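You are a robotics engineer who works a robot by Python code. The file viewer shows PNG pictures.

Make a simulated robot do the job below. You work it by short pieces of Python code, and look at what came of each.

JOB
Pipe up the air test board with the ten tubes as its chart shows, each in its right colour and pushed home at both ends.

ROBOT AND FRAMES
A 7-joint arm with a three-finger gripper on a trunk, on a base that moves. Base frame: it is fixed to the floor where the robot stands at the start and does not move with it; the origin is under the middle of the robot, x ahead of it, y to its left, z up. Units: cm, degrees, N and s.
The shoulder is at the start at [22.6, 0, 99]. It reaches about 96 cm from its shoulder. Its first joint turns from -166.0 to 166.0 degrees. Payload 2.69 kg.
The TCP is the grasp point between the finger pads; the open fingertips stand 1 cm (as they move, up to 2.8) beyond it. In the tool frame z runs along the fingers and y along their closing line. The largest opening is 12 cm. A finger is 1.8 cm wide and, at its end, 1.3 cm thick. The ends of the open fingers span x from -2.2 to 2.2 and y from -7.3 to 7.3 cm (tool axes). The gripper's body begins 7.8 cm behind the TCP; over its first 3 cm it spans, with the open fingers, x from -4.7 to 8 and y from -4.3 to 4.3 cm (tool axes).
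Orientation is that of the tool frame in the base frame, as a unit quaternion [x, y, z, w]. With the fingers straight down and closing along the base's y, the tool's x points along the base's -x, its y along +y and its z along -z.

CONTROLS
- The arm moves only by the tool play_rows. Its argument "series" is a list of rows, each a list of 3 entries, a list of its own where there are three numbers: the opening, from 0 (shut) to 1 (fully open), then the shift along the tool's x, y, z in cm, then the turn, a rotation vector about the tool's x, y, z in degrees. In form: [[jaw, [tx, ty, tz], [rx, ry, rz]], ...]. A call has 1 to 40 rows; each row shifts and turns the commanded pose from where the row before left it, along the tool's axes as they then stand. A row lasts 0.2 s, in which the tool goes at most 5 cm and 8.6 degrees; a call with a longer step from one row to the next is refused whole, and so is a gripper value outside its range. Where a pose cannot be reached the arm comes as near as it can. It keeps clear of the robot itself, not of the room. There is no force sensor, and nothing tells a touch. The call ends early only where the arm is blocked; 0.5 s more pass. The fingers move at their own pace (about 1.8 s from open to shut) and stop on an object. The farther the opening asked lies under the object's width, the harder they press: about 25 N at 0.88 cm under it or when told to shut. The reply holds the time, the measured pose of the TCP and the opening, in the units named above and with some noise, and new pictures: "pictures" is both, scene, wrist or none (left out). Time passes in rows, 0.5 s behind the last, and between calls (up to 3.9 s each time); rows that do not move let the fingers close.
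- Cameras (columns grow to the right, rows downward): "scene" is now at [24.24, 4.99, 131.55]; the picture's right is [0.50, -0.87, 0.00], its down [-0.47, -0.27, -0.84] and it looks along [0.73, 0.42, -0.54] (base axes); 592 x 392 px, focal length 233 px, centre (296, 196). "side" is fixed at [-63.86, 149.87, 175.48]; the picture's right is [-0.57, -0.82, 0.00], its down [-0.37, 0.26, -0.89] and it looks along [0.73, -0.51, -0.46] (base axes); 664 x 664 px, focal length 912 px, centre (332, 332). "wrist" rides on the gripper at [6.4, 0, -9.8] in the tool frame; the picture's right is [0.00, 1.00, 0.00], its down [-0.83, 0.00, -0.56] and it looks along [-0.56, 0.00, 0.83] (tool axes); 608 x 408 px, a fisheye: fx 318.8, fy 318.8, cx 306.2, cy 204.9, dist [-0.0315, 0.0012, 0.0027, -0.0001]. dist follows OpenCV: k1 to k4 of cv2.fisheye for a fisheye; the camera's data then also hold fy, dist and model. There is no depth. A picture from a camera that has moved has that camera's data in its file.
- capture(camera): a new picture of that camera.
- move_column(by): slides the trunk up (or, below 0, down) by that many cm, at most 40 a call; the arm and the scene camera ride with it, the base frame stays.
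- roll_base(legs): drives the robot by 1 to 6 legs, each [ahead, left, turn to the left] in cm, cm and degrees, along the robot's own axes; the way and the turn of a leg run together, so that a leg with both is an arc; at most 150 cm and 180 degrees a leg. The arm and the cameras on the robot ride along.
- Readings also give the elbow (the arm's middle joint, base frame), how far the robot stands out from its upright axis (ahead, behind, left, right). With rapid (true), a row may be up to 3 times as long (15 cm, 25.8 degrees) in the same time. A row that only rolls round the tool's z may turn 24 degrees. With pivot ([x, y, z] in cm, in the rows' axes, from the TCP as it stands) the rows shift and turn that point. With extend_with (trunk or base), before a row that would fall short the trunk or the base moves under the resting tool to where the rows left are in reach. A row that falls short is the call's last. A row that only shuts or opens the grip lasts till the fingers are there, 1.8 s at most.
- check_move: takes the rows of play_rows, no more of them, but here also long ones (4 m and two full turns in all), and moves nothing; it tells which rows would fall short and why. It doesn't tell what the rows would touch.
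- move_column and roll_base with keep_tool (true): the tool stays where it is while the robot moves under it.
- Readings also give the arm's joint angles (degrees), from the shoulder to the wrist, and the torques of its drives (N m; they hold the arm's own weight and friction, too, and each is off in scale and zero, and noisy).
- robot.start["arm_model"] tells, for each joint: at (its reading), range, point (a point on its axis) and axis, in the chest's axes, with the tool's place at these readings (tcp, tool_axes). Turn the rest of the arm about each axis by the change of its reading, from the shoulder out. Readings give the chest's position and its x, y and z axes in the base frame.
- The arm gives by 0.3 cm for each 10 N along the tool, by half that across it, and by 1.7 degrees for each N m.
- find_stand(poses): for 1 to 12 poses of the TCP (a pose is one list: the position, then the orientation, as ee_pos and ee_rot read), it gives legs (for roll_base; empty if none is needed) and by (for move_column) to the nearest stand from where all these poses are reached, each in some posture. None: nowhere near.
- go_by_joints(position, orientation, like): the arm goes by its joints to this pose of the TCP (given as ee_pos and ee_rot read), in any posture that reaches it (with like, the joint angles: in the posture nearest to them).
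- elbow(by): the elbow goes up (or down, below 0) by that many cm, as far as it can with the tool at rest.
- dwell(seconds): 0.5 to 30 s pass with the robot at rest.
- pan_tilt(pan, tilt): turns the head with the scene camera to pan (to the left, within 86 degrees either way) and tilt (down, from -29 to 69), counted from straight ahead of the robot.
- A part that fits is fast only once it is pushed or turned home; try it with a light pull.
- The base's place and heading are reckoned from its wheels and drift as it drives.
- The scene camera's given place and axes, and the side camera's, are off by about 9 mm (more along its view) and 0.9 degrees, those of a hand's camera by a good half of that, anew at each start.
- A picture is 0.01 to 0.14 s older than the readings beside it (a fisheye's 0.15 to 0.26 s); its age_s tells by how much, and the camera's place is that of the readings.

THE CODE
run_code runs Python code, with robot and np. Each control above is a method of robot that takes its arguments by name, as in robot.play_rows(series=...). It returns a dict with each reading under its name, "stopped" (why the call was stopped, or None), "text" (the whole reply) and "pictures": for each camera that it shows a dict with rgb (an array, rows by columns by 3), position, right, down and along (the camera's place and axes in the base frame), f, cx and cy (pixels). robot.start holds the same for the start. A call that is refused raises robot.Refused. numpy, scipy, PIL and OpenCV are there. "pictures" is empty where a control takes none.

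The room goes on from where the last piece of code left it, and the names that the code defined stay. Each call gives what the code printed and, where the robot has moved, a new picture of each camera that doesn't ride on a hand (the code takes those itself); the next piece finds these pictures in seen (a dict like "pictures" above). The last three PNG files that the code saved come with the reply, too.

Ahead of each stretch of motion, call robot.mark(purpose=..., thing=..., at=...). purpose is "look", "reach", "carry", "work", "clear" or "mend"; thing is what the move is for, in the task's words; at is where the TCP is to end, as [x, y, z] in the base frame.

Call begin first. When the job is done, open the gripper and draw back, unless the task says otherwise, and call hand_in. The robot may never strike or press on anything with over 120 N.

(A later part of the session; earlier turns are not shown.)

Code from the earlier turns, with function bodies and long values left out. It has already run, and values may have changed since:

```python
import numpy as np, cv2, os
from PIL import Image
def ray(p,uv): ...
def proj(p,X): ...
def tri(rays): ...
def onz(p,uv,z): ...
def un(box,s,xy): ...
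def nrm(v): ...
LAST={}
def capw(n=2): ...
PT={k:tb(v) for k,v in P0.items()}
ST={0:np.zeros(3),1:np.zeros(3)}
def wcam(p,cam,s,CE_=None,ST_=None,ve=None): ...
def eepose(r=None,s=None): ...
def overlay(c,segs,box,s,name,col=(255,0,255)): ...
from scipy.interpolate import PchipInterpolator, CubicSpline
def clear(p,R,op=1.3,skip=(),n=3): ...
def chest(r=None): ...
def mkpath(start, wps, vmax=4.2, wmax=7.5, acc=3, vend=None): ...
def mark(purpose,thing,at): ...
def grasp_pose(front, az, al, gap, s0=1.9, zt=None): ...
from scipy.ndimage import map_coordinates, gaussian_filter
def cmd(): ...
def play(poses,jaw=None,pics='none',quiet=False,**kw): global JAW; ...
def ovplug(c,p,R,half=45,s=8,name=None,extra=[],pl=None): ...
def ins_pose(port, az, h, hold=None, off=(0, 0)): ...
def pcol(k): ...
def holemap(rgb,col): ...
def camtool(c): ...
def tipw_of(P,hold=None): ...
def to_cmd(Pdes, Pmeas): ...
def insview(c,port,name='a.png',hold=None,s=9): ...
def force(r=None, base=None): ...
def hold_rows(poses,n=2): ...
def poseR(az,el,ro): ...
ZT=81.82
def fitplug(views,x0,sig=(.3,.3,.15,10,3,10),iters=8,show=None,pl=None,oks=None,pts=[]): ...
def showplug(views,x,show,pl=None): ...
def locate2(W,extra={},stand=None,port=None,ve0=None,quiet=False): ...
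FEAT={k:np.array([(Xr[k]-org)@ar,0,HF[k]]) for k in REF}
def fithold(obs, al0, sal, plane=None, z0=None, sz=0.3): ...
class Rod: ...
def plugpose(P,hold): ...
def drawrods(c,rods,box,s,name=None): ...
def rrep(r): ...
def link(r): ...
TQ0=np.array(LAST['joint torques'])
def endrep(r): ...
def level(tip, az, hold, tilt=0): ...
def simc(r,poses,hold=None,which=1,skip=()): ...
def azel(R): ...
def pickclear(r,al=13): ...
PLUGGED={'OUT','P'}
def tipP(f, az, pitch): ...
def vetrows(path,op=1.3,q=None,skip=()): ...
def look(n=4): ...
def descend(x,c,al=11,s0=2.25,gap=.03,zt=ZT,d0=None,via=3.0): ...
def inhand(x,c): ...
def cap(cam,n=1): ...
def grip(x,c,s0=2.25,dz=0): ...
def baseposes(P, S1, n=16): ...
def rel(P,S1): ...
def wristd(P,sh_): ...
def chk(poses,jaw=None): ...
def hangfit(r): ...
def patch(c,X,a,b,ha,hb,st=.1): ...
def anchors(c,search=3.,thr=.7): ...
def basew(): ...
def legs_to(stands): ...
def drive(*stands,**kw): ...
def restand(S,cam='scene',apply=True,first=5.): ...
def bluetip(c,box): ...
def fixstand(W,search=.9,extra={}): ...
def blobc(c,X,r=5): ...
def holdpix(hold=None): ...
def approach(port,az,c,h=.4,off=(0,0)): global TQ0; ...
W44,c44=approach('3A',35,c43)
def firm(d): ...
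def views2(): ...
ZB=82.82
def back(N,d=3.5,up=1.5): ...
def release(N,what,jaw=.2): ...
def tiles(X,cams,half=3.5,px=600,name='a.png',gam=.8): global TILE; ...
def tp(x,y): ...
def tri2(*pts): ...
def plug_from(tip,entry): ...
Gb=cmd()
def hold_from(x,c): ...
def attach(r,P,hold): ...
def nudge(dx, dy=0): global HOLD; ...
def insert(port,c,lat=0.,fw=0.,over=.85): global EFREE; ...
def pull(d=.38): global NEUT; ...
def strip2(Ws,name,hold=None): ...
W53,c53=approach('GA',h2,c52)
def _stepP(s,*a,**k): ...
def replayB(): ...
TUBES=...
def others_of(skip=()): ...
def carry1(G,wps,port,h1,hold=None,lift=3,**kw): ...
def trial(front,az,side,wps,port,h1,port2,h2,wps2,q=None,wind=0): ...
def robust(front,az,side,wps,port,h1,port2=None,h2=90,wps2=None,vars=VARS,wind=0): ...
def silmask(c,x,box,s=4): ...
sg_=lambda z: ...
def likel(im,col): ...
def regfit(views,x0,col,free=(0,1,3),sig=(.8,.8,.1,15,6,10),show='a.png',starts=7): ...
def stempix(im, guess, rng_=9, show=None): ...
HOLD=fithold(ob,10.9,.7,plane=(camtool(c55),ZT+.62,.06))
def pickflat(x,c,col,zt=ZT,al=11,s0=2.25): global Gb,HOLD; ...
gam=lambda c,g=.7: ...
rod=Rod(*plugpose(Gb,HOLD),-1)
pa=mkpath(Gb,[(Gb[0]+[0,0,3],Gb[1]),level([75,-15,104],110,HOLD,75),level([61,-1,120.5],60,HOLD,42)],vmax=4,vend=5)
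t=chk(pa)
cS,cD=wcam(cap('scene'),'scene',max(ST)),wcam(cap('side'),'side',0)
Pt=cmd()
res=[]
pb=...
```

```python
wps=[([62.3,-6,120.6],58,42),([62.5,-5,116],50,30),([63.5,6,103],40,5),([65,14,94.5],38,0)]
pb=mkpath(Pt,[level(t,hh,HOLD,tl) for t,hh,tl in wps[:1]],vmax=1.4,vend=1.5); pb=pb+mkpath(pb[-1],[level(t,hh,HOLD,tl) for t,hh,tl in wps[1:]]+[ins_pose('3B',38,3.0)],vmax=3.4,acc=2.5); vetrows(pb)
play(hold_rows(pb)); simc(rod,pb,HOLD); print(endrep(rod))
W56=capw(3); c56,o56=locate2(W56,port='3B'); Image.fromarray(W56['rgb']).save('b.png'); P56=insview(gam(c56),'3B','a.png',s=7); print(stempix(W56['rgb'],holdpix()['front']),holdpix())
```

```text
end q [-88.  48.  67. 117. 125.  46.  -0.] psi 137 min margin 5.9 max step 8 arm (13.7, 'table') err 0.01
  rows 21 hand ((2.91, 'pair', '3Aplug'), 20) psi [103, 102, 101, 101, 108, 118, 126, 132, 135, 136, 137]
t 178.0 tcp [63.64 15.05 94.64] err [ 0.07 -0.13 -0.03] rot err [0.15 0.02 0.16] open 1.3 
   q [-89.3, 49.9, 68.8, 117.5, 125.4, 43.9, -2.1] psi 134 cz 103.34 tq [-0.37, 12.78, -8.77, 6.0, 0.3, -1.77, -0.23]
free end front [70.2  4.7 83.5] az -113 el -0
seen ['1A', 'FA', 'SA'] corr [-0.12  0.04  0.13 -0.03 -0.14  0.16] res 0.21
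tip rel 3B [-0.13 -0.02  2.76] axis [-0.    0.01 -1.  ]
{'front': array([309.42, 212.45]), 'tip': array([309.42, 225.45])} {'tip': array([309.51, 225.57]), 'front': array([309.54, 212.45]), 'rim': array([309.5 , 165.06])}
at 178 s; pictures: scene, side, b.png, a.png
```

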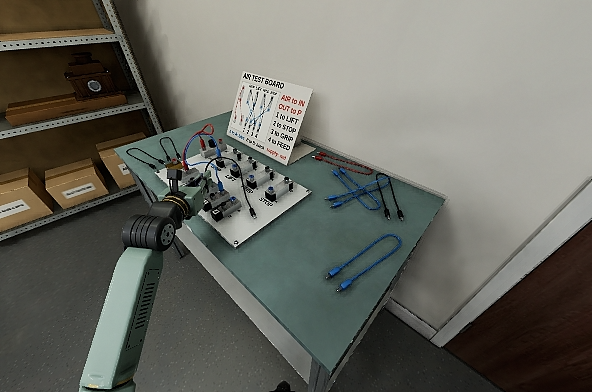

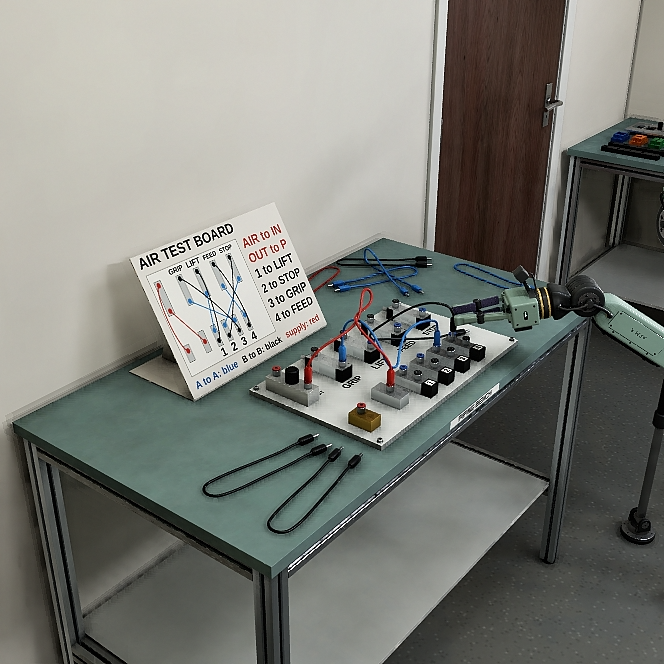

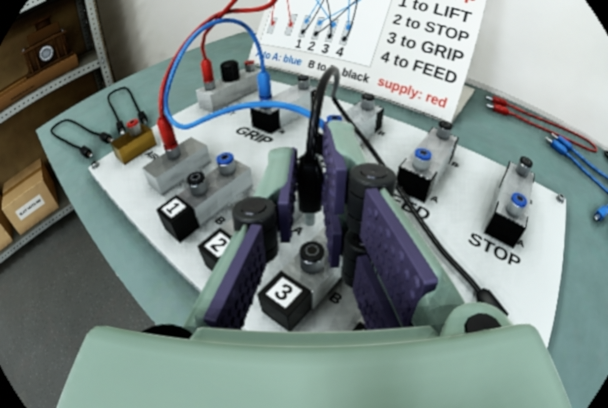

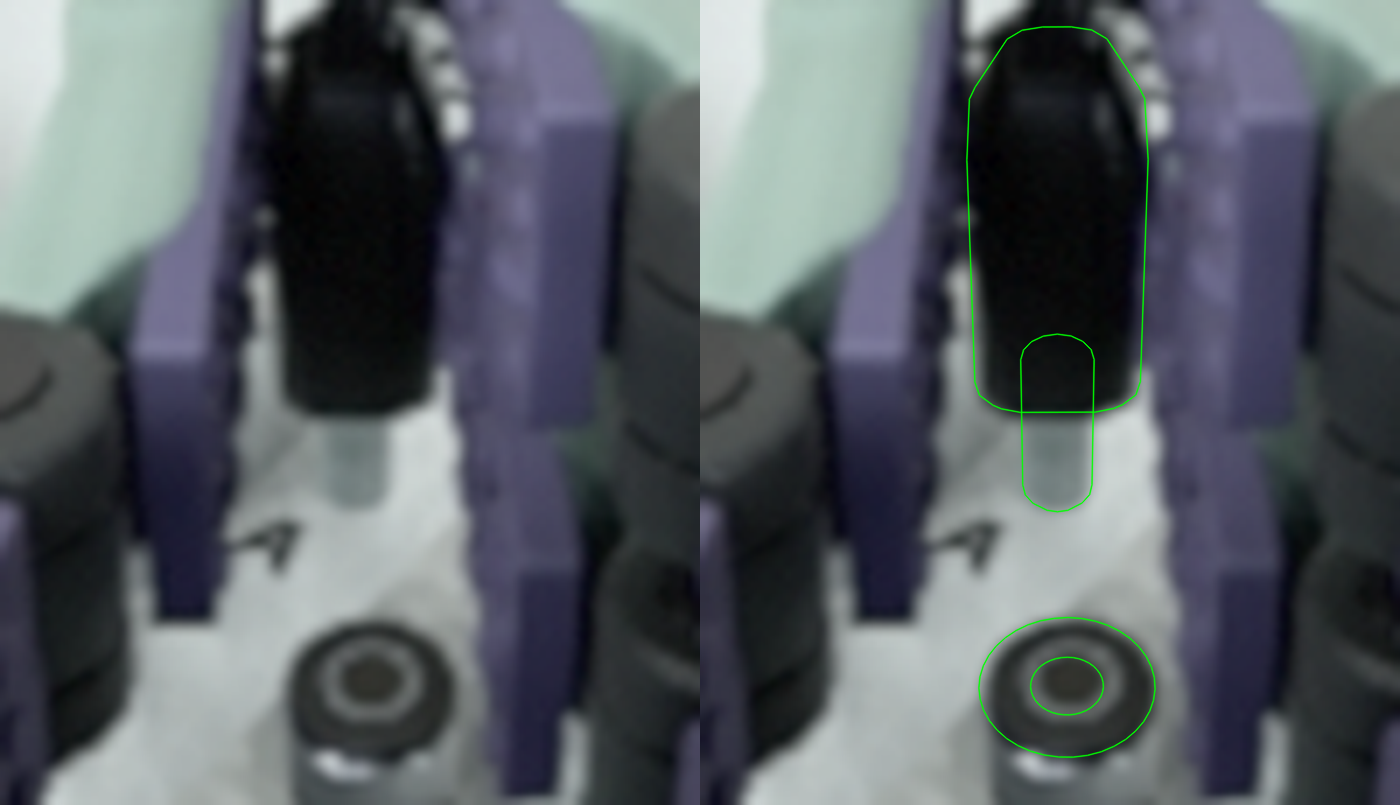

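```python
def findring(c,k,search=.45,X0=None,mask=None):
    X0=PT[k] if X0 is None else X0; im=c['rgb'].astype(np.float32).mean(2); st_=.025
    n=int((search+.7)/st_); g=np.arange(-n,n+1)*st_; G=np.stack(np.broadcast_arrays(g[:,None],g[None,:],0.),-1)+X0; q=proj(c,G)
    if q[...,0].min()<1 or q[...,0].max()>im.shape[1]-2 or q[...,1].min()<1 or q[...,1].max()>im.shape[0]-2: return None
    P=np.sqrt(np.maximum(map_coordinates(im,[q[...,1],q[...,0]],order=3),0)+4).astype(np.float32)
    m=int(.62/st_); t=np.arange(-m,m+1)*st_; r=np.hypot(t[:,None],t[None,:]); M=(r<.62).astype(np.float32)
    if mask is not None: d=nrm((c['position']-X0)*[1,1,0]); M*=((t[:,None]*d[0]+t[None,:]*d[1])>mask)
    T=np.exp(-.5*((r-.37)/.075)**2); T=((T-(T*M).sum()/M.sum())*M).astype(np.float32)
    num=cv2.matchTemplate(P,T,cv2.TM_CCORR); s1=cv2.matchTemplate(P,M,cv2.TM_CCORR); s2=cv2.matchTemplate(P*P,M,cv2.TM_CCORR)
    ncc=num/np.sqrt(np.maximum(s2-s1**2/M.sum(),1e-6)*(T**2).sum()); o=n-m; gg=np.arange(-o,o+1)*st_; ncc[np.hypot(gg[:,None],gg[None,:])>search]=-1
    i,j=np.unravel_index(np.argmax(ncc),ncc.shape); d=np.array([gg[i],gg[j],0.]); return proj(c,X0+d),float(ncc[i,j]),d
def locate3(W,port=None,near=False,quiet=False):
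    c,o=locate2(W,port=port,quiet=True) ; ex={}
    if port and port not in o:
        h=findring(c,port,.4 if not near else .3,mask=-.1 if near else None) if pcol(port)=='black' else findhole2(c,port,.3)
        if h is not None:
            if not quiet: print(' ',port,'ncc %.2f'%h[1],h[2][:2])
            if h[1]>.7: ex[port]=h[0]
    return locate2(W,extra=ex,port=port,quiet=quiet)
def findhole2(c,k,search):
    X0=PT[k]; im=holemap(c['rgb'],pcol(k)); st_=.025; n=int((search+.7)/st_); g=np.arange(-n,n+1)*st_; q=proj(c,np.stack(np.broadcast_arrays(g[:,None],g[None,:],0.),-1)+X0)
    P=map_coordinates(im,[q[...,1],q[...,0]],order=3).astype(np.float32); m=int(.58/st_); t=np.arange(-m,m+1)*st_; r=np.hypot(t[:,None],t[None,:]); d=nrm((c['position']-X0)*[1,1,0])
    M=((r<.58)&((t[:,None]*d[0]+t[None,:]*d[1])>-.1)).astype(np.float32); T=1/(1+np.exp(-(r-.35)/.07)); T=((T-(T*M).sum()/M.sum())*M).astype(np.float32)
    num=cv2.matchTemplate(P,T,cv2.TM_CCORR); s1=cv2.matchTemplate(P,M,cv2.TM_CCORR); s2=cv2.matchTemplate(P*P,M,cv2.TM_CCORR)
    ncc=num/np.sqrt(np.maximum(s2-s1**2/M.sum(),1e-6)*(T**2).sum()); o=n-m; gg=np.arange(-o,o+1)*st_; ncc[np.hypot(gg[:,None],gg[None,:])>search]=-1
    i,j=np.unravel_index(np.argmax(ncc),ncc.shape); d=np.array([gg[i],gg[j],0.]); return proj(c,X0+d),float(ncc[i,j]),d
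for k in('3B','1B','SB','FB'): print(k,findring(c56,k))
print(findhole2(c53,'GA',.3),findhole2(c44,'3A',.3))
c56,o56=locate3(W56,'3B'); print(tipw_of(camtool(c56))[0]-PT['3B'])
def approach(port,az,c,h=.45,off=(0,0)):
    global TQ0
    G=ins_pose(port,az,h,off=off); Gc=to_cmd(G,camtool(c)); C=cmd(); mid=(np.r_[Gc[0][:2],Gc[0][2]+.45*(C[0][2]-Gc[0][2])],Gc[1])
    print('home clearance',clear(*ins_pose(port,az,-1.5),n=3))
    play(hold_rows(mkpath(C,[mid,Gc],vmax=1.3,acc=2)),quiet=True); TQ0=np.array(LAST['joint torques'])
    W=capw(3); c,o=locate3(W,port,near=True); insview(gam(c),port,'a.png',s=5); return W,c,port in o
def seat(port,az,c,over=1.0,dpull=.45):
    W,c,ok=approach(port,az,c); t=tipw_of(camtool(c))[0]-PT[port]
    if not ok or np.linalg.norm(t[:2])>.25: print('LOOK FIRST'); return W,c
    Wa,Wb=insert(port,c,over=over); Wc=None
    if Wb is not None and force(base=TQ0)[2]>14: Wc=pull(dpull)
    strip2([Wa,Wb,Wc],'b.png'); return W,c
```

```text
3B (array([311.58, 249.66]), 0.9636136293411255, array([0.08, 0.  , 0.  ]))
1B (array([194.78, 176.6 ]), 0.7797628045082092, array([ 0.03, -0.05,  0.  ]))
SB (array([526.01, 160.48]), 0.3803974986076355, array([0.  , 0.03, 0.  ]))
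FB (array([445.13, 124.3 ]), 0.22510509192943573, array([-0.15, -0.03,  0.  ]))
(array([305.03, 227.37]), 0.9719535708427429, array([0.03, 0.03, 0.  ])) (array([308.82, 223.56]), 0.9777658581733704, array([-0.03, -0.03,  0.  ]))
  3B ncc 0.96 [0.08 0.  ]
seen ['1A', 'FA', 'SA', '3B'] corr [-0.2   0.1   0.1   0.04 -0.04  0.12] res 0.53
[-0.2  -0.02  2.76]
at 178 s; pictures: none, as the robot has not moved
```

```python
mark('work','black tube, first end into valve 3 B',ins_pose('3B',38,-1.5)[0])
W57,c57=seat('3B',38,c56,over=.95,dpull=.4)
```

```text
home clearance [(0.49, 'pair', '3B'), (1.64, 'pair', '3Aplug'), (1.67, 'pair', 'valve3')]
  3B ncc 0.87 [0.05 0.  ]
seen ['1A', 'FA', 'SA', '3B'] corr [-0.19  0.11  0.03  0.04 -0.07  0.09] res 0.31
tip rel 3B [0.14 0.03 0.45] axis [ 0.  0. -1.]
entered: F [-1.21 -0.86  4.19]
pushed: F [ 2.2  -1.33 17.53] ee z 90.30 err [ 0.08 -0.05  0.83]
tip rel [-0.01 -0.05 -1.43]
pull: up 1.25 F [-0.25 -1.87 -3.72] ee z 90.43
at 183 s; pictures: scene, side, a.png, b.png
```

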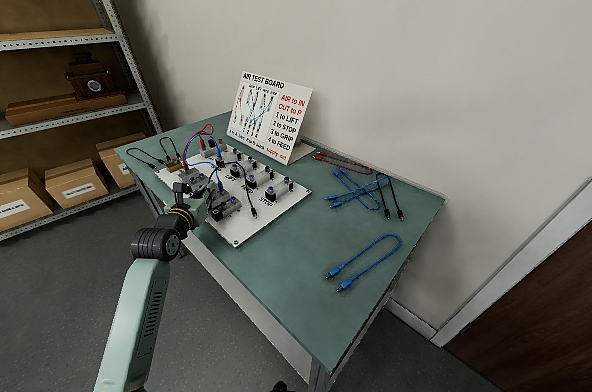

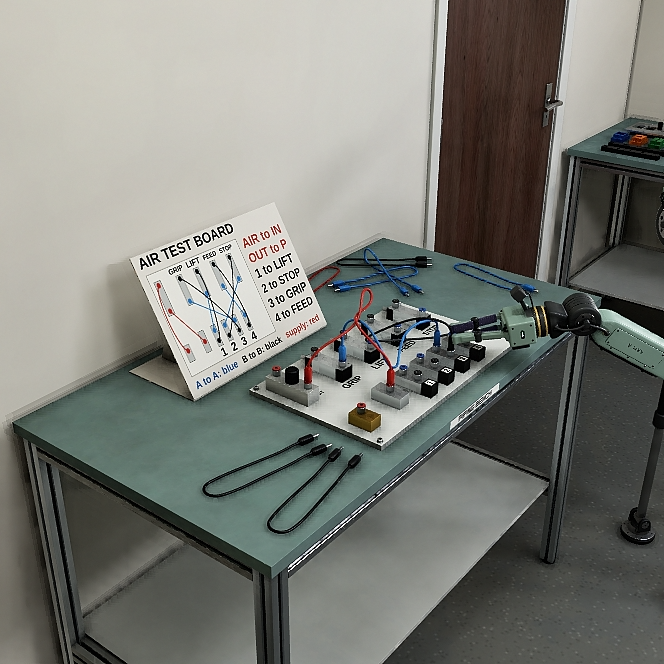

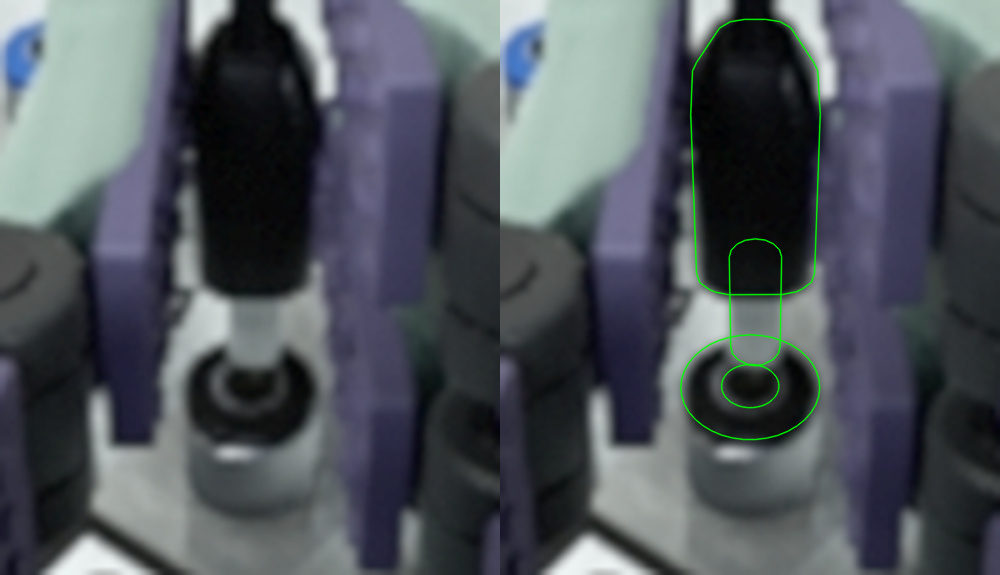

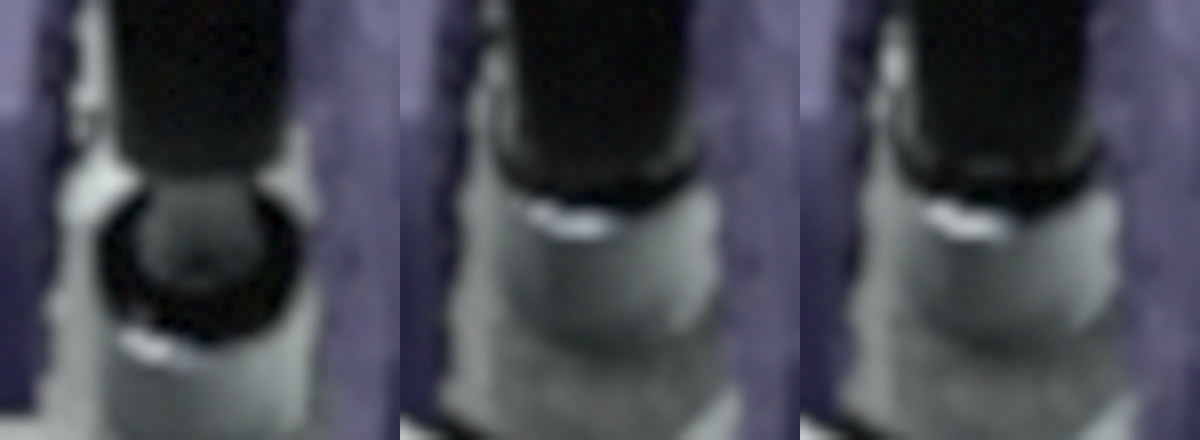

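```python
C=cmd(); play(hold_rows([(C[0]+[0,0,.2],C[1])],1),quiet=True); print(force(base=TQ0),eepose()[0][2]); We=capw(2); strip2([We],'b.png')
PLUGGED.add('3B'); cS,cD=views2(); tiles(np.array([72,4,84.]),[cS,cD],half=6)
Image.fromarray(np.hstack([overlay(cS,[],(165,115,265,215),8,None),overlay(cD,[],(335,280,475,380),8,None)])).save('c.png')
```

```text
[ 0.9  -1.25 -9.58] 90.47
at 183 s; pictures: scene, side, b.png, a.png, c.png
```

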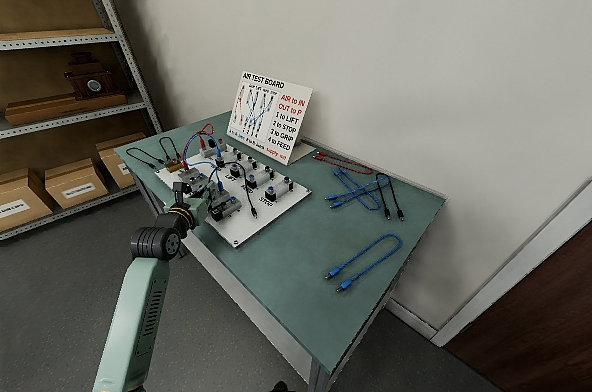

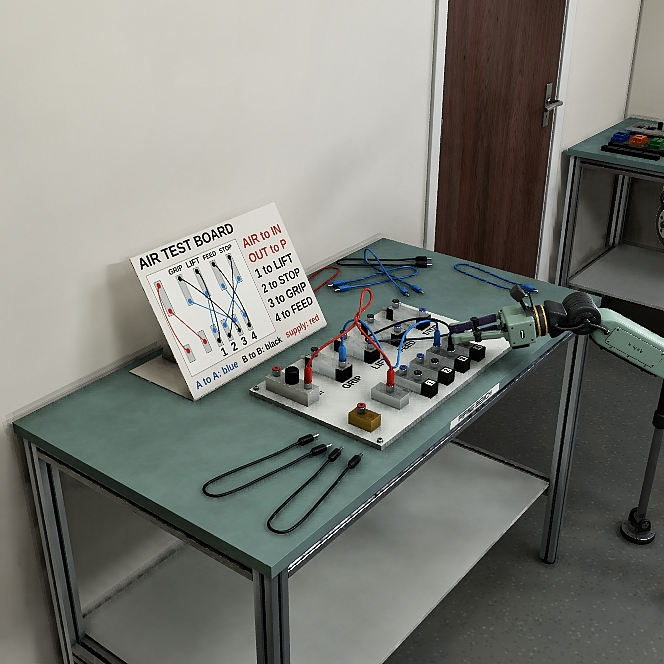

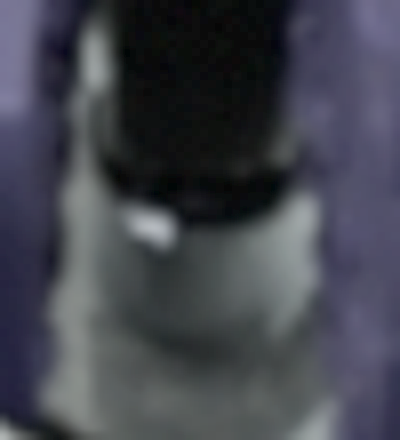

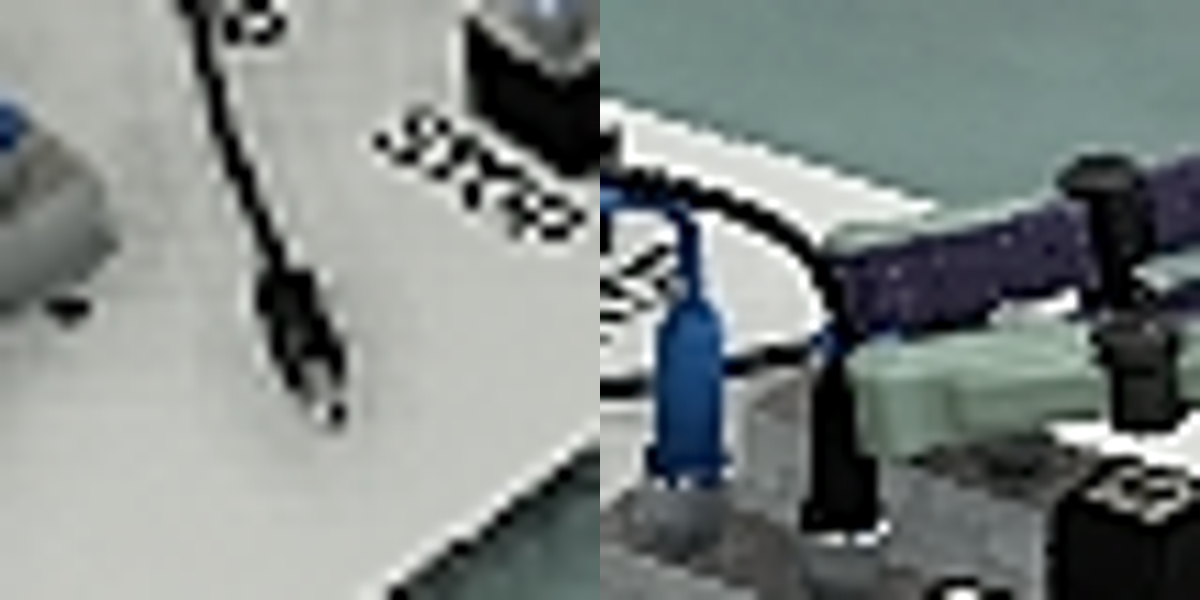

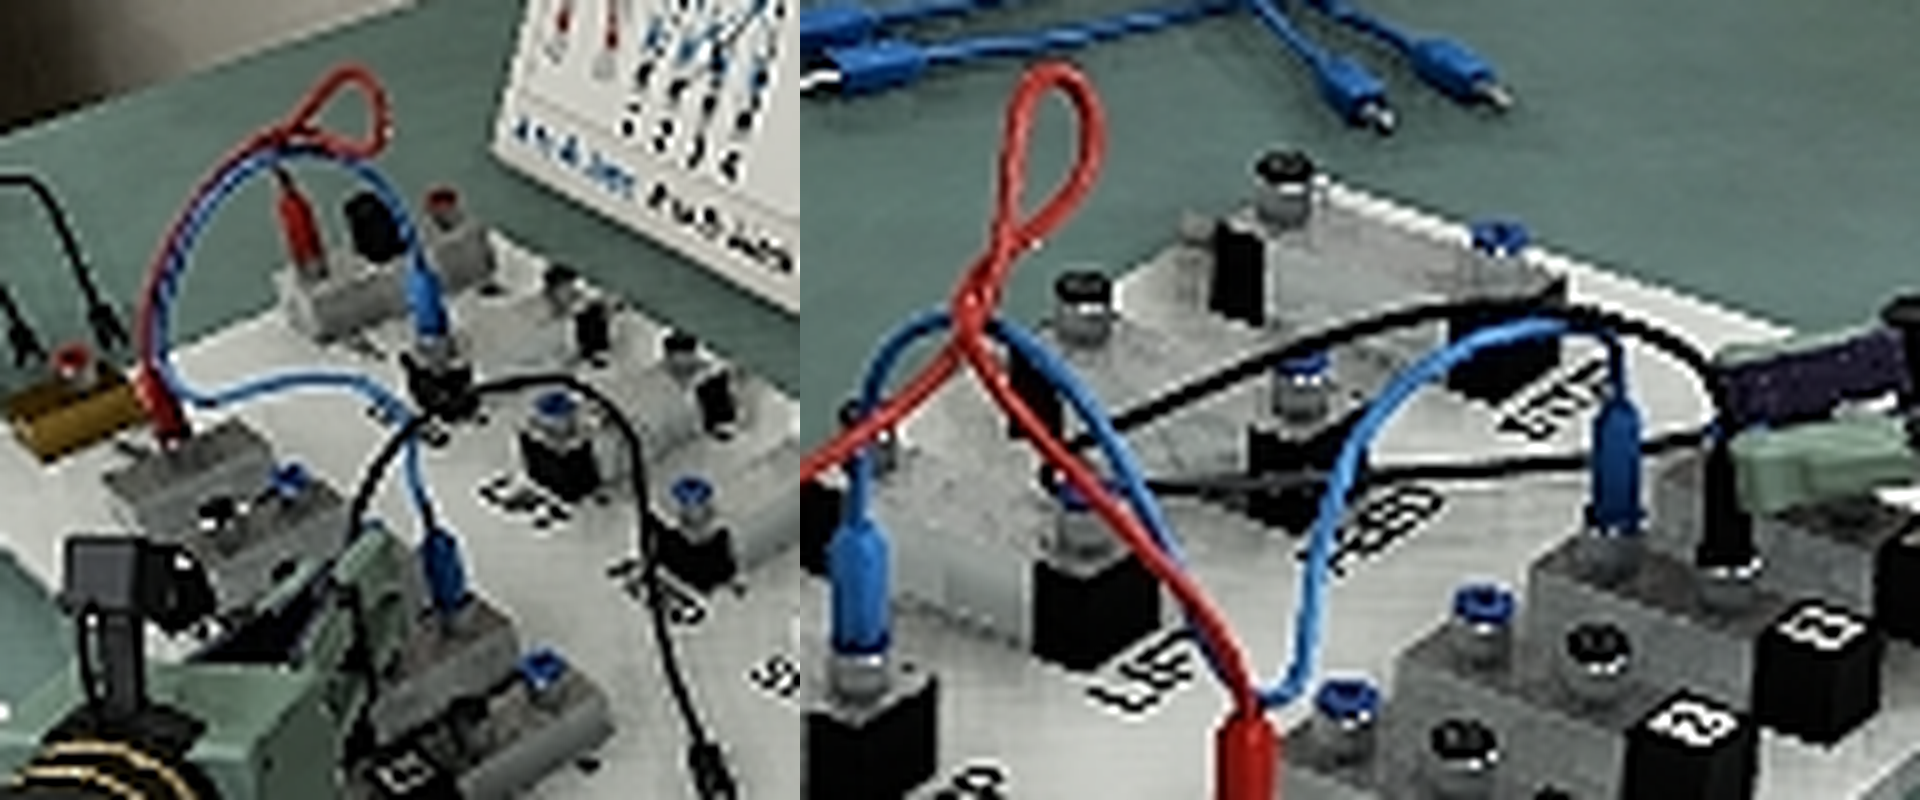

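```python
def dens(P,n=70):
    P=np.array(P,float); s=np.r_[0,np.cumsum(np.linalg.norm(np.diff(P,axis=0),axis=1))]; return PchipInterpolator(s,P)(np.linspace(0,s[-1],n))
def curve3(ca,A,cb,B,a=None,b=None):
    A=dens(A);B=dens(B); ra=[ray(ca,p) for p in A]; rb=[ray(cb,p) for p in B]; oa,ob=ra[0][0],rb[0][0]; da=np.array([r[1] for r in ra]); db=np.array([r[1] for r in rb])
    n=np.cross(da[:,None],db[None]); Cst=np.abs(n@(ob-oa))/np.linalg.norm(n,axis=-1); D=np.full((len(A)+1,len(B)+1),1e9); D[0,0]=0
    for i in range(len(A)):
        for j in range(len(B)): D[i+1,j+1]=Cst[i,j]**2+min(D[i,j],D[i,j+1]+.03,D[i+1,j]+.03)
    i,j=len(A),len(B); X=[]
    while i>0 and j>0:
        X.append(tri([ra[i-1],rb[j-1]])[0]); k=np.argmin([D[i-1,j-1],D[i-1,j]+.03,D[i,j-1]+.03]); i,j=[(i-1,j-1),(i-1,j),(i,j-1)][k]
    X=gaussian_filter(np.array(X[::-1]),(2,0),mode='nearest'); X=dens(X[np.r_[True,np.linalg.norm(np.diff(X,axis=0),axis=1)>1e-6]],22); print('length %.1f'%np.linalg.norm(np.diff(X,axis=0),axis=1).sum(),np.round(X[::3]).astype(int).tolist())
    return np.vstack(([PT[a]] if a else [])+[X]+([PT[b]] if b else []))
uS=lambda L:[un((165,115,0,0),8,p) for p in L]; uD=lambda L:[un((335,280,0,0),8,(x-800,y)) for x,y in L]
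TUBES['GA']=curve3(cS,uS([(420,265),(400,210),(355,162),(295,148),(235,175),(185,240),(160,320),(165,380),(205,402),(260,385),(330,376),(390,400),(412,450),(430,530)]),cD,uD([(862,520),(868,410),(900,345),(960,316),(1030,355),(1110,450),(1180,580),(1225,670),(1265,703),(1305,660),(1320,550),(1360,430),(1440,358),(1560,323),(1610,345),(1617,400)]),'GA','3A')
print('red loop top',tri([ray(cS,uS([(350,68)])[0]),ray(cD,uD([(1050,68)])[0])])[0],'cross',tri([ray(cS,uS([(280,135)])[0]),ray(cD,uD([(975,300)])[0])])[0])
tiles(np.array([72,4,84.]),[cS,cD],half=6,name='x.png'); os.remove('x.png')
x0=plug_from(onz(*tp(333,420),83.44),onz(*tp(277,272),83.44)); print(x0)
G=grasp_pose(x0[:3],x0[3],11,.03,2.25,ZB); pre=(G[0]-G[1][:,2]*6.5,G[1]); N=(NEUT[0]+[0,0,.05],NEUT[1]); print(clear(*G,op=2.8))
path=mkpath(N,[back(N),tipP([64.5,10,95],44,45),pre],wmax=7.5); o=vetrows(path,2.4); print(chk(path,.2))
```

```text
length 41.5 [[80, 35, 91], [78, 35, 96], [73, 36, 97], [69, 37, 93], [68, 33, 90], [71, 27, 92], [71, 22, 93], [69, 17, 91]]
red loop top [ 77.49  30.99 102.32] cross [75.99 35.96 98.37]
length 4.67
[  71.34    3.15   83.44 -115.19   -0.      0.  ]
[(0.03, 'pair', 'board'), (1.03, 'pair', 'table'), (1.87, 'single', 'valve4')]
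  end q [-41.  93.  73.  64.  87. 114. -44.] psi 103 min margin 0.5 max step 9 arm (11.7, 'table') err 0.01
  rows 17 hand ((0.56, 'pair', '3Bplug'), 0) psi [136, 135, 127, 120, 114, 110, 108, 107, 103]
every row is in reach
at 183 s; pictures: scene, side
```

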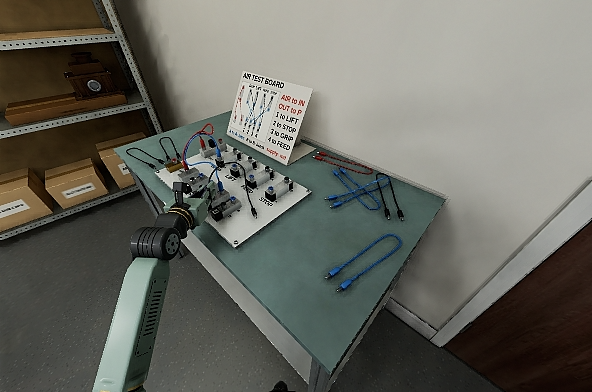

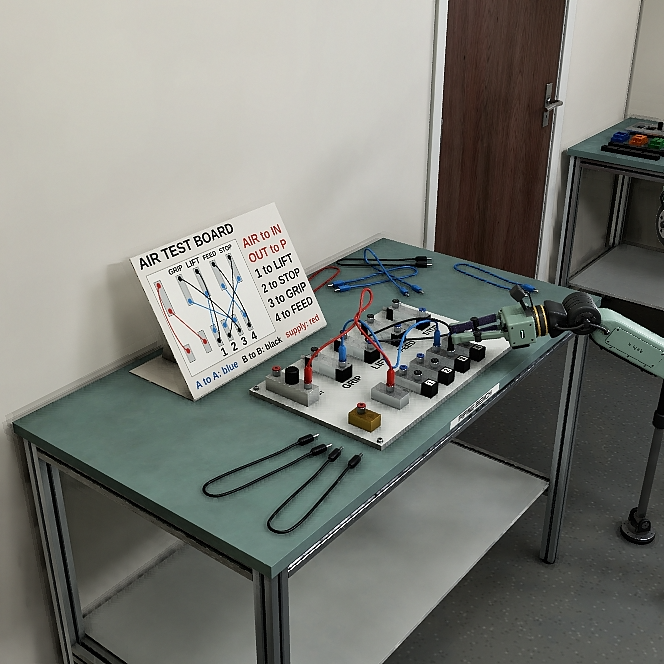

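```python
release(N,'black tube, first end in valve 3 B',.19)
mark('reach','black tube, second end',G[0]); play(hold_rows(path),[.19]*5+[.23]*(len(path)-3))
W58=capw(3); c58,o=locate2(W58); cS,cD=views2()
x58=regfit([c58,cS],x0,'black',free=(0,1,3,4),sig=(.6,.6,.1,12,5,10))
```

```text
t 188.0 tcp [73.16  6.87 92.73] err [-0.    0.03 -0.01] rot err [0.17 0.1  0.32] open 2.74 
   q [-42.6, 102.4, 88.4, 64.1, 72.3, 105.1, -41.7] psi 85 cz 103.31 tq [-0.82, 21.01, -9.33, -0.49, -0.07, 0.13, -0.19]
seen ['4A', 'SA'] corr [-0.06 -0.16 -0.07  0.07 -0.03  0.01] res 0.07
region fit [  71.17    3.03   83.44 -116.04    1.43    0.  ] score 38.7
at 188 s; pictures: scene, side, a.png
```

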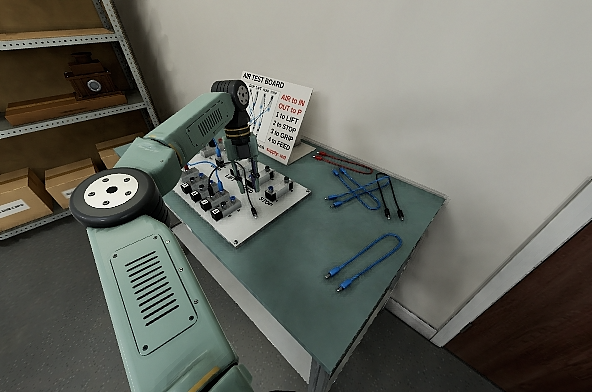

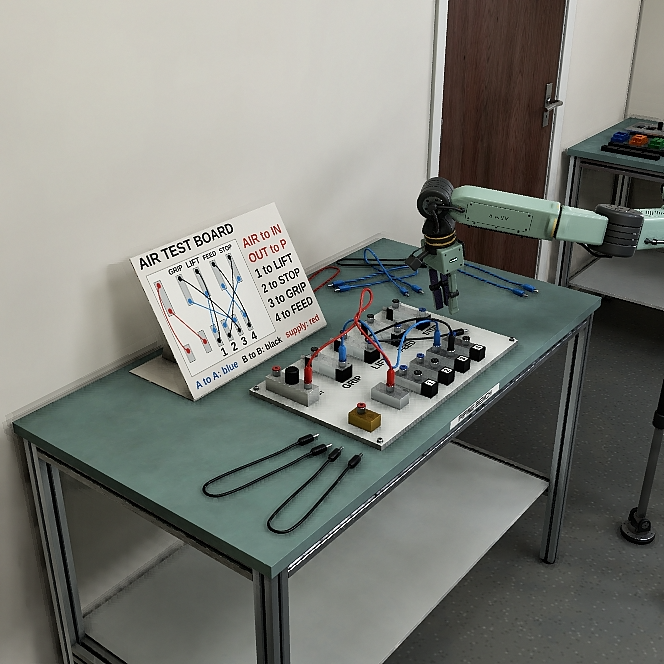

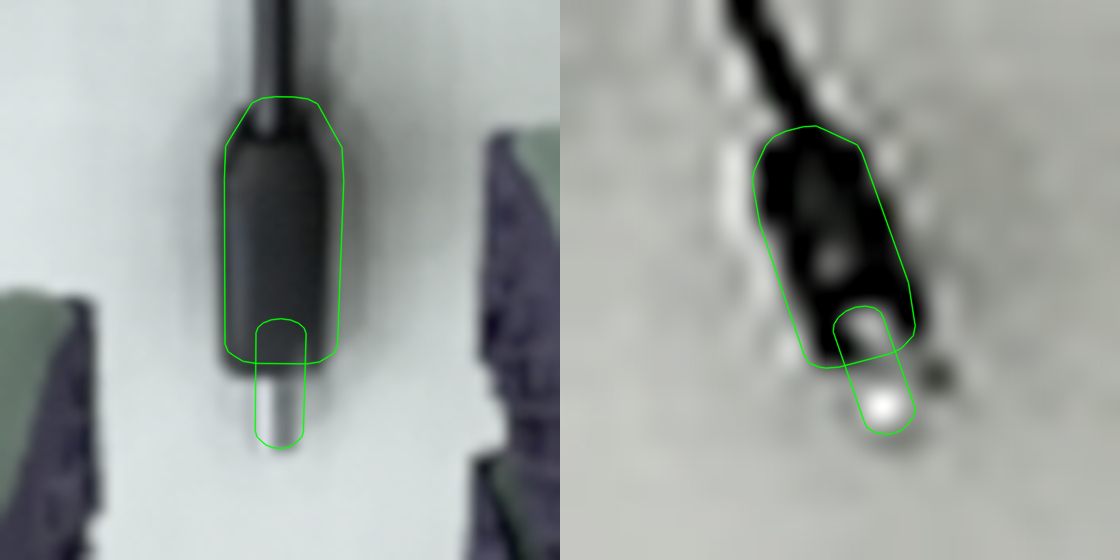

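```python
x1=x58.copy(); x1[:3]+=poseR(*x58[3:])[:,0]*.2; x1[3]=-114
x58=fitplug([c58],x1,sig=(.2,.2,.04,4,5,5)); showplug([c58,cS,cD],x58,'a.png')
```

```text
plug [  71.02    2.88   83.44 -114.52    0.57   -0.13] +- [0.05 0.07 0.04 1.33 4.39 3.75]
at 188 s; pictures: a.png
```

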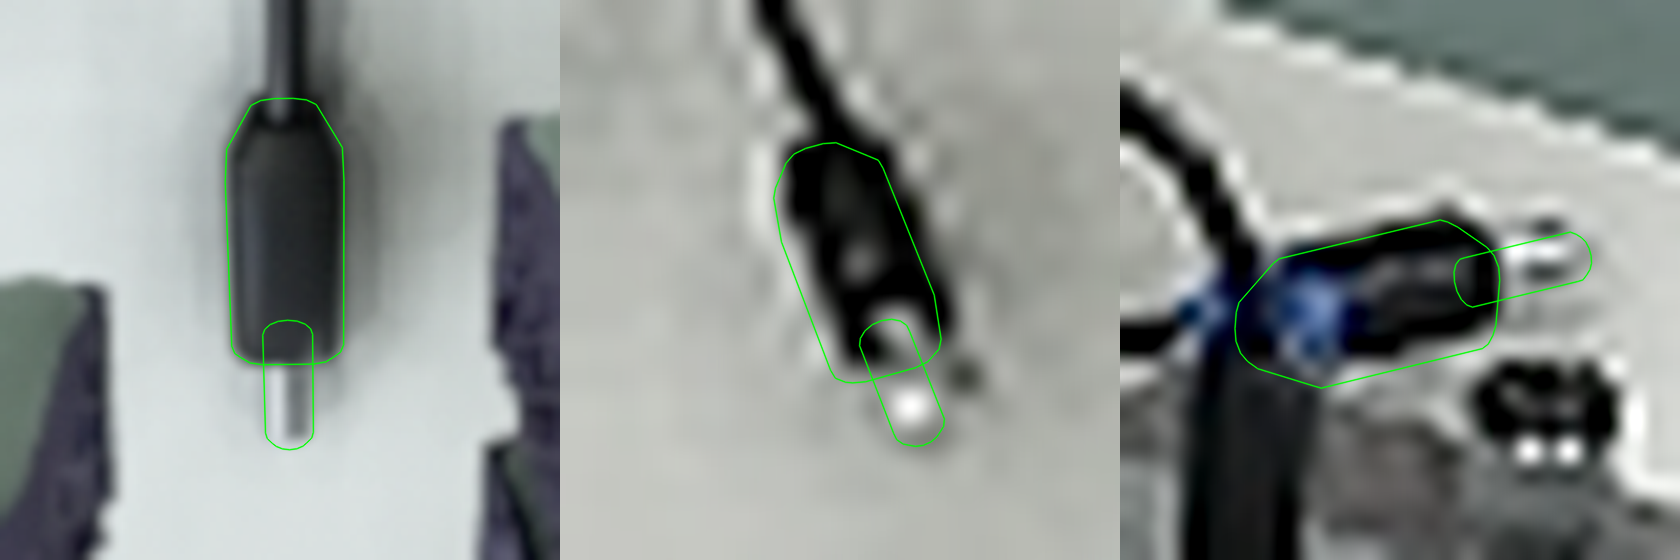

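```python
x58[4:]=0; HK1=HOLD; rod.follow([plugpose(ins_pose('3B',38,-1.5),HOLD)],others=others_of())
x59,c59=pickflat(x58,c58,'black',ZB)
r0,hK=attach(rod,Gb,HOLD); res=[]
for h2,wp in [(85,[([74,2,90],68,55),([83,11,94],80,15),([87,26,91],85,0)]),(78,[([74,2,90],68,55),([81,12,95],75,15),([85.5,26,91],78,0)])]:
    pc=mkpath(Gb,[(Gb[0]+[0,0,2],Gb[1])]+[level(t,hh,HOLD,tl) for t,hh,tl in wp]+[ins_pose('GB',h2,2.6)],vmax=3.6); vetrows(pc); print(chk(pc+[ins_pose('GB',h2,-2.8)]))
    r=simc(r0.copy(),pc+[ins_pose('GB',h2,-1.5)],hK,2); r.follow([plugpose(ins_pose('GB',h2,-1.5),hK)],2,others=others_of()); print(sum(link(r)),rrep(r),clear(*ins_pose('GB',h2,-1.5),n=3),wristd(ins_pose('GB',h2,-1.5),chest()[0])); res.append(r)
```

```text
grasp [72.3   5.31 86.36] [(0.03, 'pair', 'board'), (1.03, 'pair', 'table'), (2.15, 'single', 'valve4')]
t 190.1 tcp [72.26  5.38 86.49] err [-0.03  0.07  0.13] rot err [0.13 0.18 0.02] open 2.74 
   q [-46.3, 97.9, 90.9, 72.7, 74.5, 99.1, -46.1] psi 85 cz 103.31 tq [-0.9, 20.68, -10.32, -0.79, -0.2, 0.2, -0.14]
in hand: front [-2.48 -0.39  3.48] lean 10.8 yaw 0.1 s0 2.46
moved [-0.29 -0.15]
shift [-0.37 -0.06  0.  ]
t 191.0 tcp [72.18  5.34 86.36] err [0.26 0.1  0.  ] rot err [0.13 0.18 0.02] open 1.33 
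   q [-46.9, 97.9, 90.8, 73.5, 74.5, 99.1, -46.3] psi 85 cz 103.31 tq [-0.63, 20.15, -10.33, -0.45, -0.2, 0.22, -0.17]
hold [-2.44 -0.35  3.64 12.04 -0.23] +- [0.05 0.02 0.07 0.6  1.02] res [-0.01 -1.79  0.01  2.01  1.61 -0.08 -0.35]
  end q [-24.  98. 115.  50. 152.  58. -99.] psi 64 min margin 9.5 max step 8 arm (7.3, 'SA') err 0.01
  rows 21 hand ((0.75, 'pair', 'board'), 0) psi [85, 84, 82, 78, 73, 68, 65, 63, 63, 64, 64]
every row is in reach
38 apex [69. 35. 97.] minz 94.0 E 286 tw 6 [(0.4, 'pair', 'GB'), (1.51, 'panel', 'LB'), (1.72, 'pair', 'cylG')] 68.62697629177714
  end q [-31.  98. 112.  57. 156.  53. -98.] psi 67 min margin 6.6 max step 9 arm (7.4, 'SA') err 0.01
  rows 20 hand ((0.8, 'pair', 'board'), 0) psi [85, 84, 81, 77, 73, 69, 67, 66, 67, 67]
every row is in reach
45 apex [69. 35. 97.] minz 93.9 E 288 tw 11 [(0.4, 'pair', 'GB'), (1.66, 'panel', 'cylL'), (1.68, 'panel', 'LB')] 66.90786469739095
at 191 s; pictures: scene, side, a.png
```

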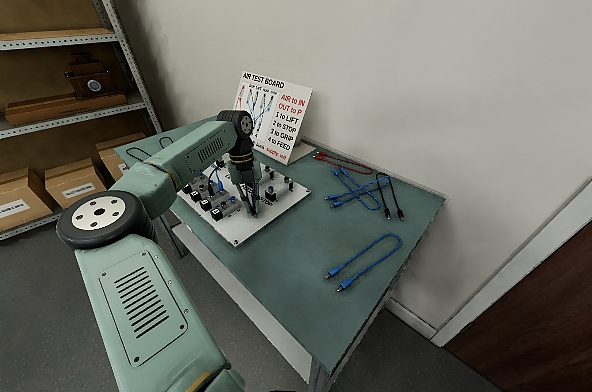

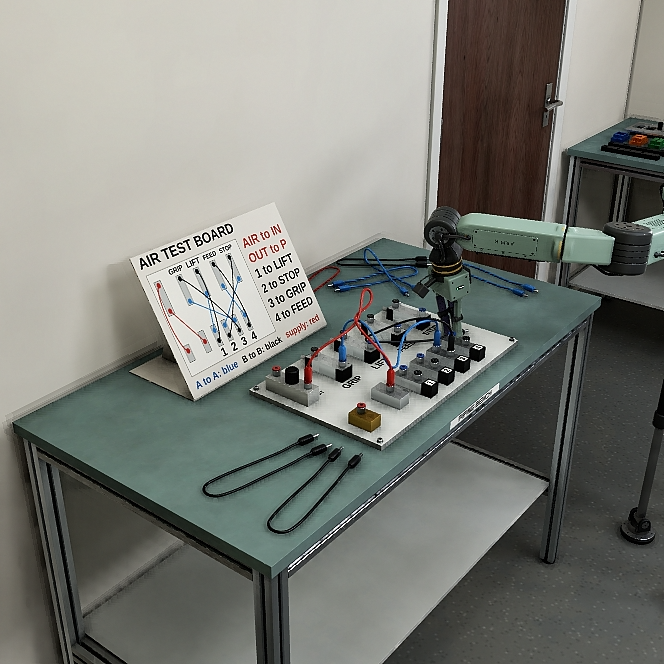

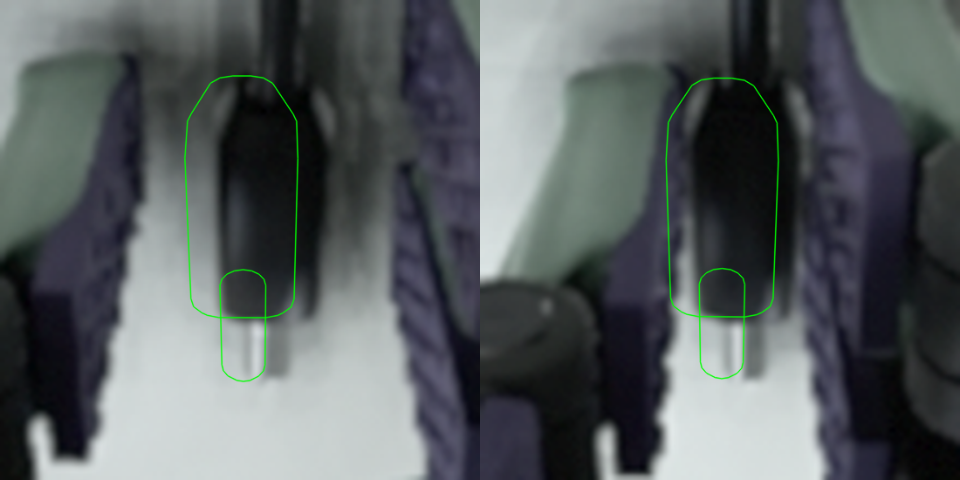

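```python
hx=holdpix(); fr=hx['front']+[5,.7]; HOLD=fithold({'front':fr,'tip':fr+[0,13.3]},11,.7,plane=(cmd(),ZB+.62,.06))
r0,hK=attach(rod,Gb,HOLD); h2=82
wp=[([74,2,90],68,55),([82,11.5,94.5],78,15),([86.3,26,91],82,0)]
pc=mkpath(Gb,[(Gb[0]+[0,0,2],Gb[1])]+[level(t,hh,HOLD,tl) for t,hh,tl in wp]+[ins_pose('GB',h2,2.6)],vmax=3.6)
mark('carry','black tube, second end to GRIP B',ins_pose('GB',h2,-1.5)[0]); play(hold_rows(pc)); RK=simc(r0.copy(),pc,hK,2)
def over_port(port,s=6):
    W=capw(3); c,o=locate3(W,port); Image.fromarray(W['rgb']).save('b.png'); insview(gam(c),port,'a.png',s=s); ob=stempix(W['rgb'],holdpix()['front'],4); print('stem seen minus model',{k:ob[k]-holdpix()[k] for k in ob}); return W,c
W60,c60=over_port('GB')
```

```text
hold [-2.33 -0.09  3.43 11.21  0.5 ] +- [0.05 0.02 0.07 0.6  1.01] res [ 0.04 -0.33 -0.04  0.38  0.3   0.17 -0.07]
t 195.9 tcp [87.26 31.87 94.31] err [ 0.24 -0.1  -0.05] rot err [-0.22  0.01 -0.13] open 1.33 
   q [-26.7, 97.3, 114.5, 53.1, 155.1, 55.8, -99.9] psi 65 cz 103.82 tq [-0.41, 25.55, -7.53, -3.41, 1.5, 0.19, -0.12]
  GB ncc 0.85 [0.08 0.08]
seen ['IN', '1A', 'GB'] corr [-0.13  0.03  0.14  0.15  0.12  0.15] res 0.44
tip rel GB [ 0.1  -0.2   2.32] axis [ 0.  0. -1.]
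stem seen minus model {'front': array([0.38, 0.  ]), 'tip': array([ 0.4, -0.3])}
at 196 s; pictures: scene, side, b.png, a.png
```

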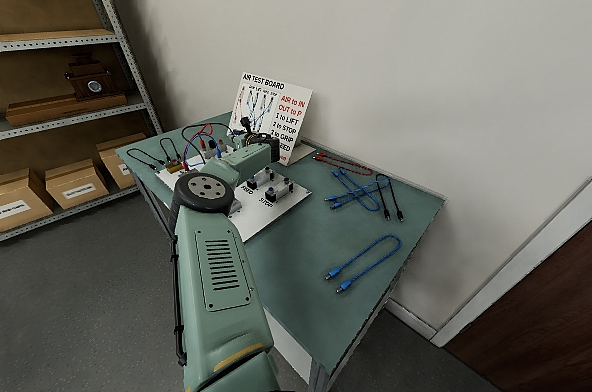

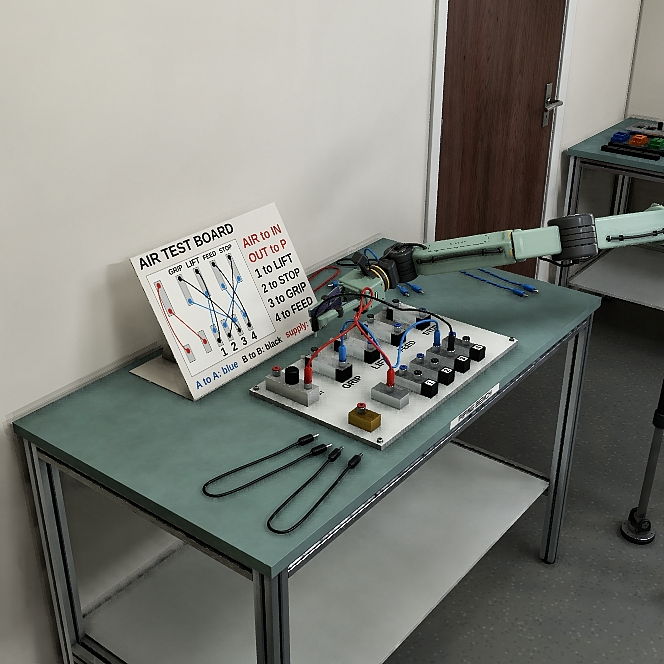

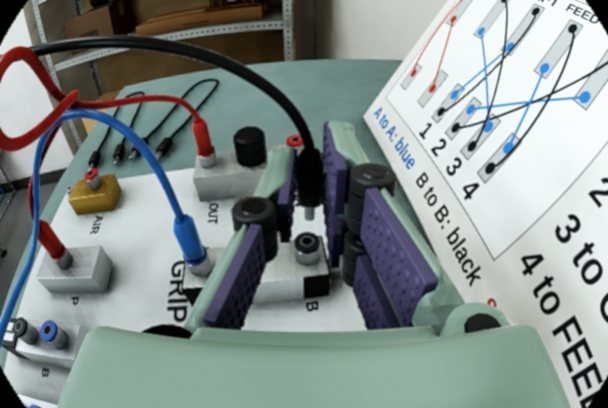

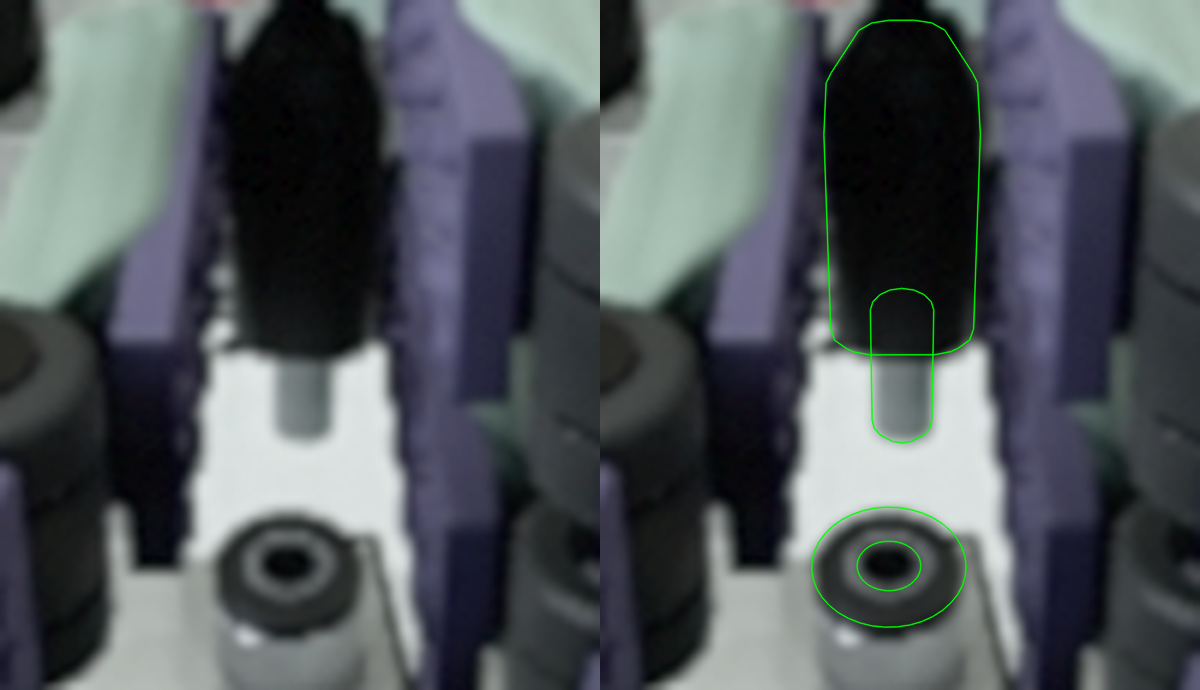

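```python
nudge(.3)
mark('work','black tube, second end into GRIP B',ins_pose('GB',h2,-1.5)[0])
W61,c61=seat('GB',h2,c60,over=1.25,dpull=.55)
```

```text
home clearance [(0.19, 'pair', 'GB'), (1.33, 'panel', 'LB'), (1.37, 'panel', 'cylL')]
  GB ncc 0.90 [0.2 0.1]
seen ['1A', 'GB'] corr [-0.28 -0.06  0.08  0.01 -0.04  0.14] res 0.15
tip rel GB [-0.02  0.27  0.45] axis [ 0.  0. -1.]
LOOK FIRST
at 197 s; pictures: scene, side, a.png
```

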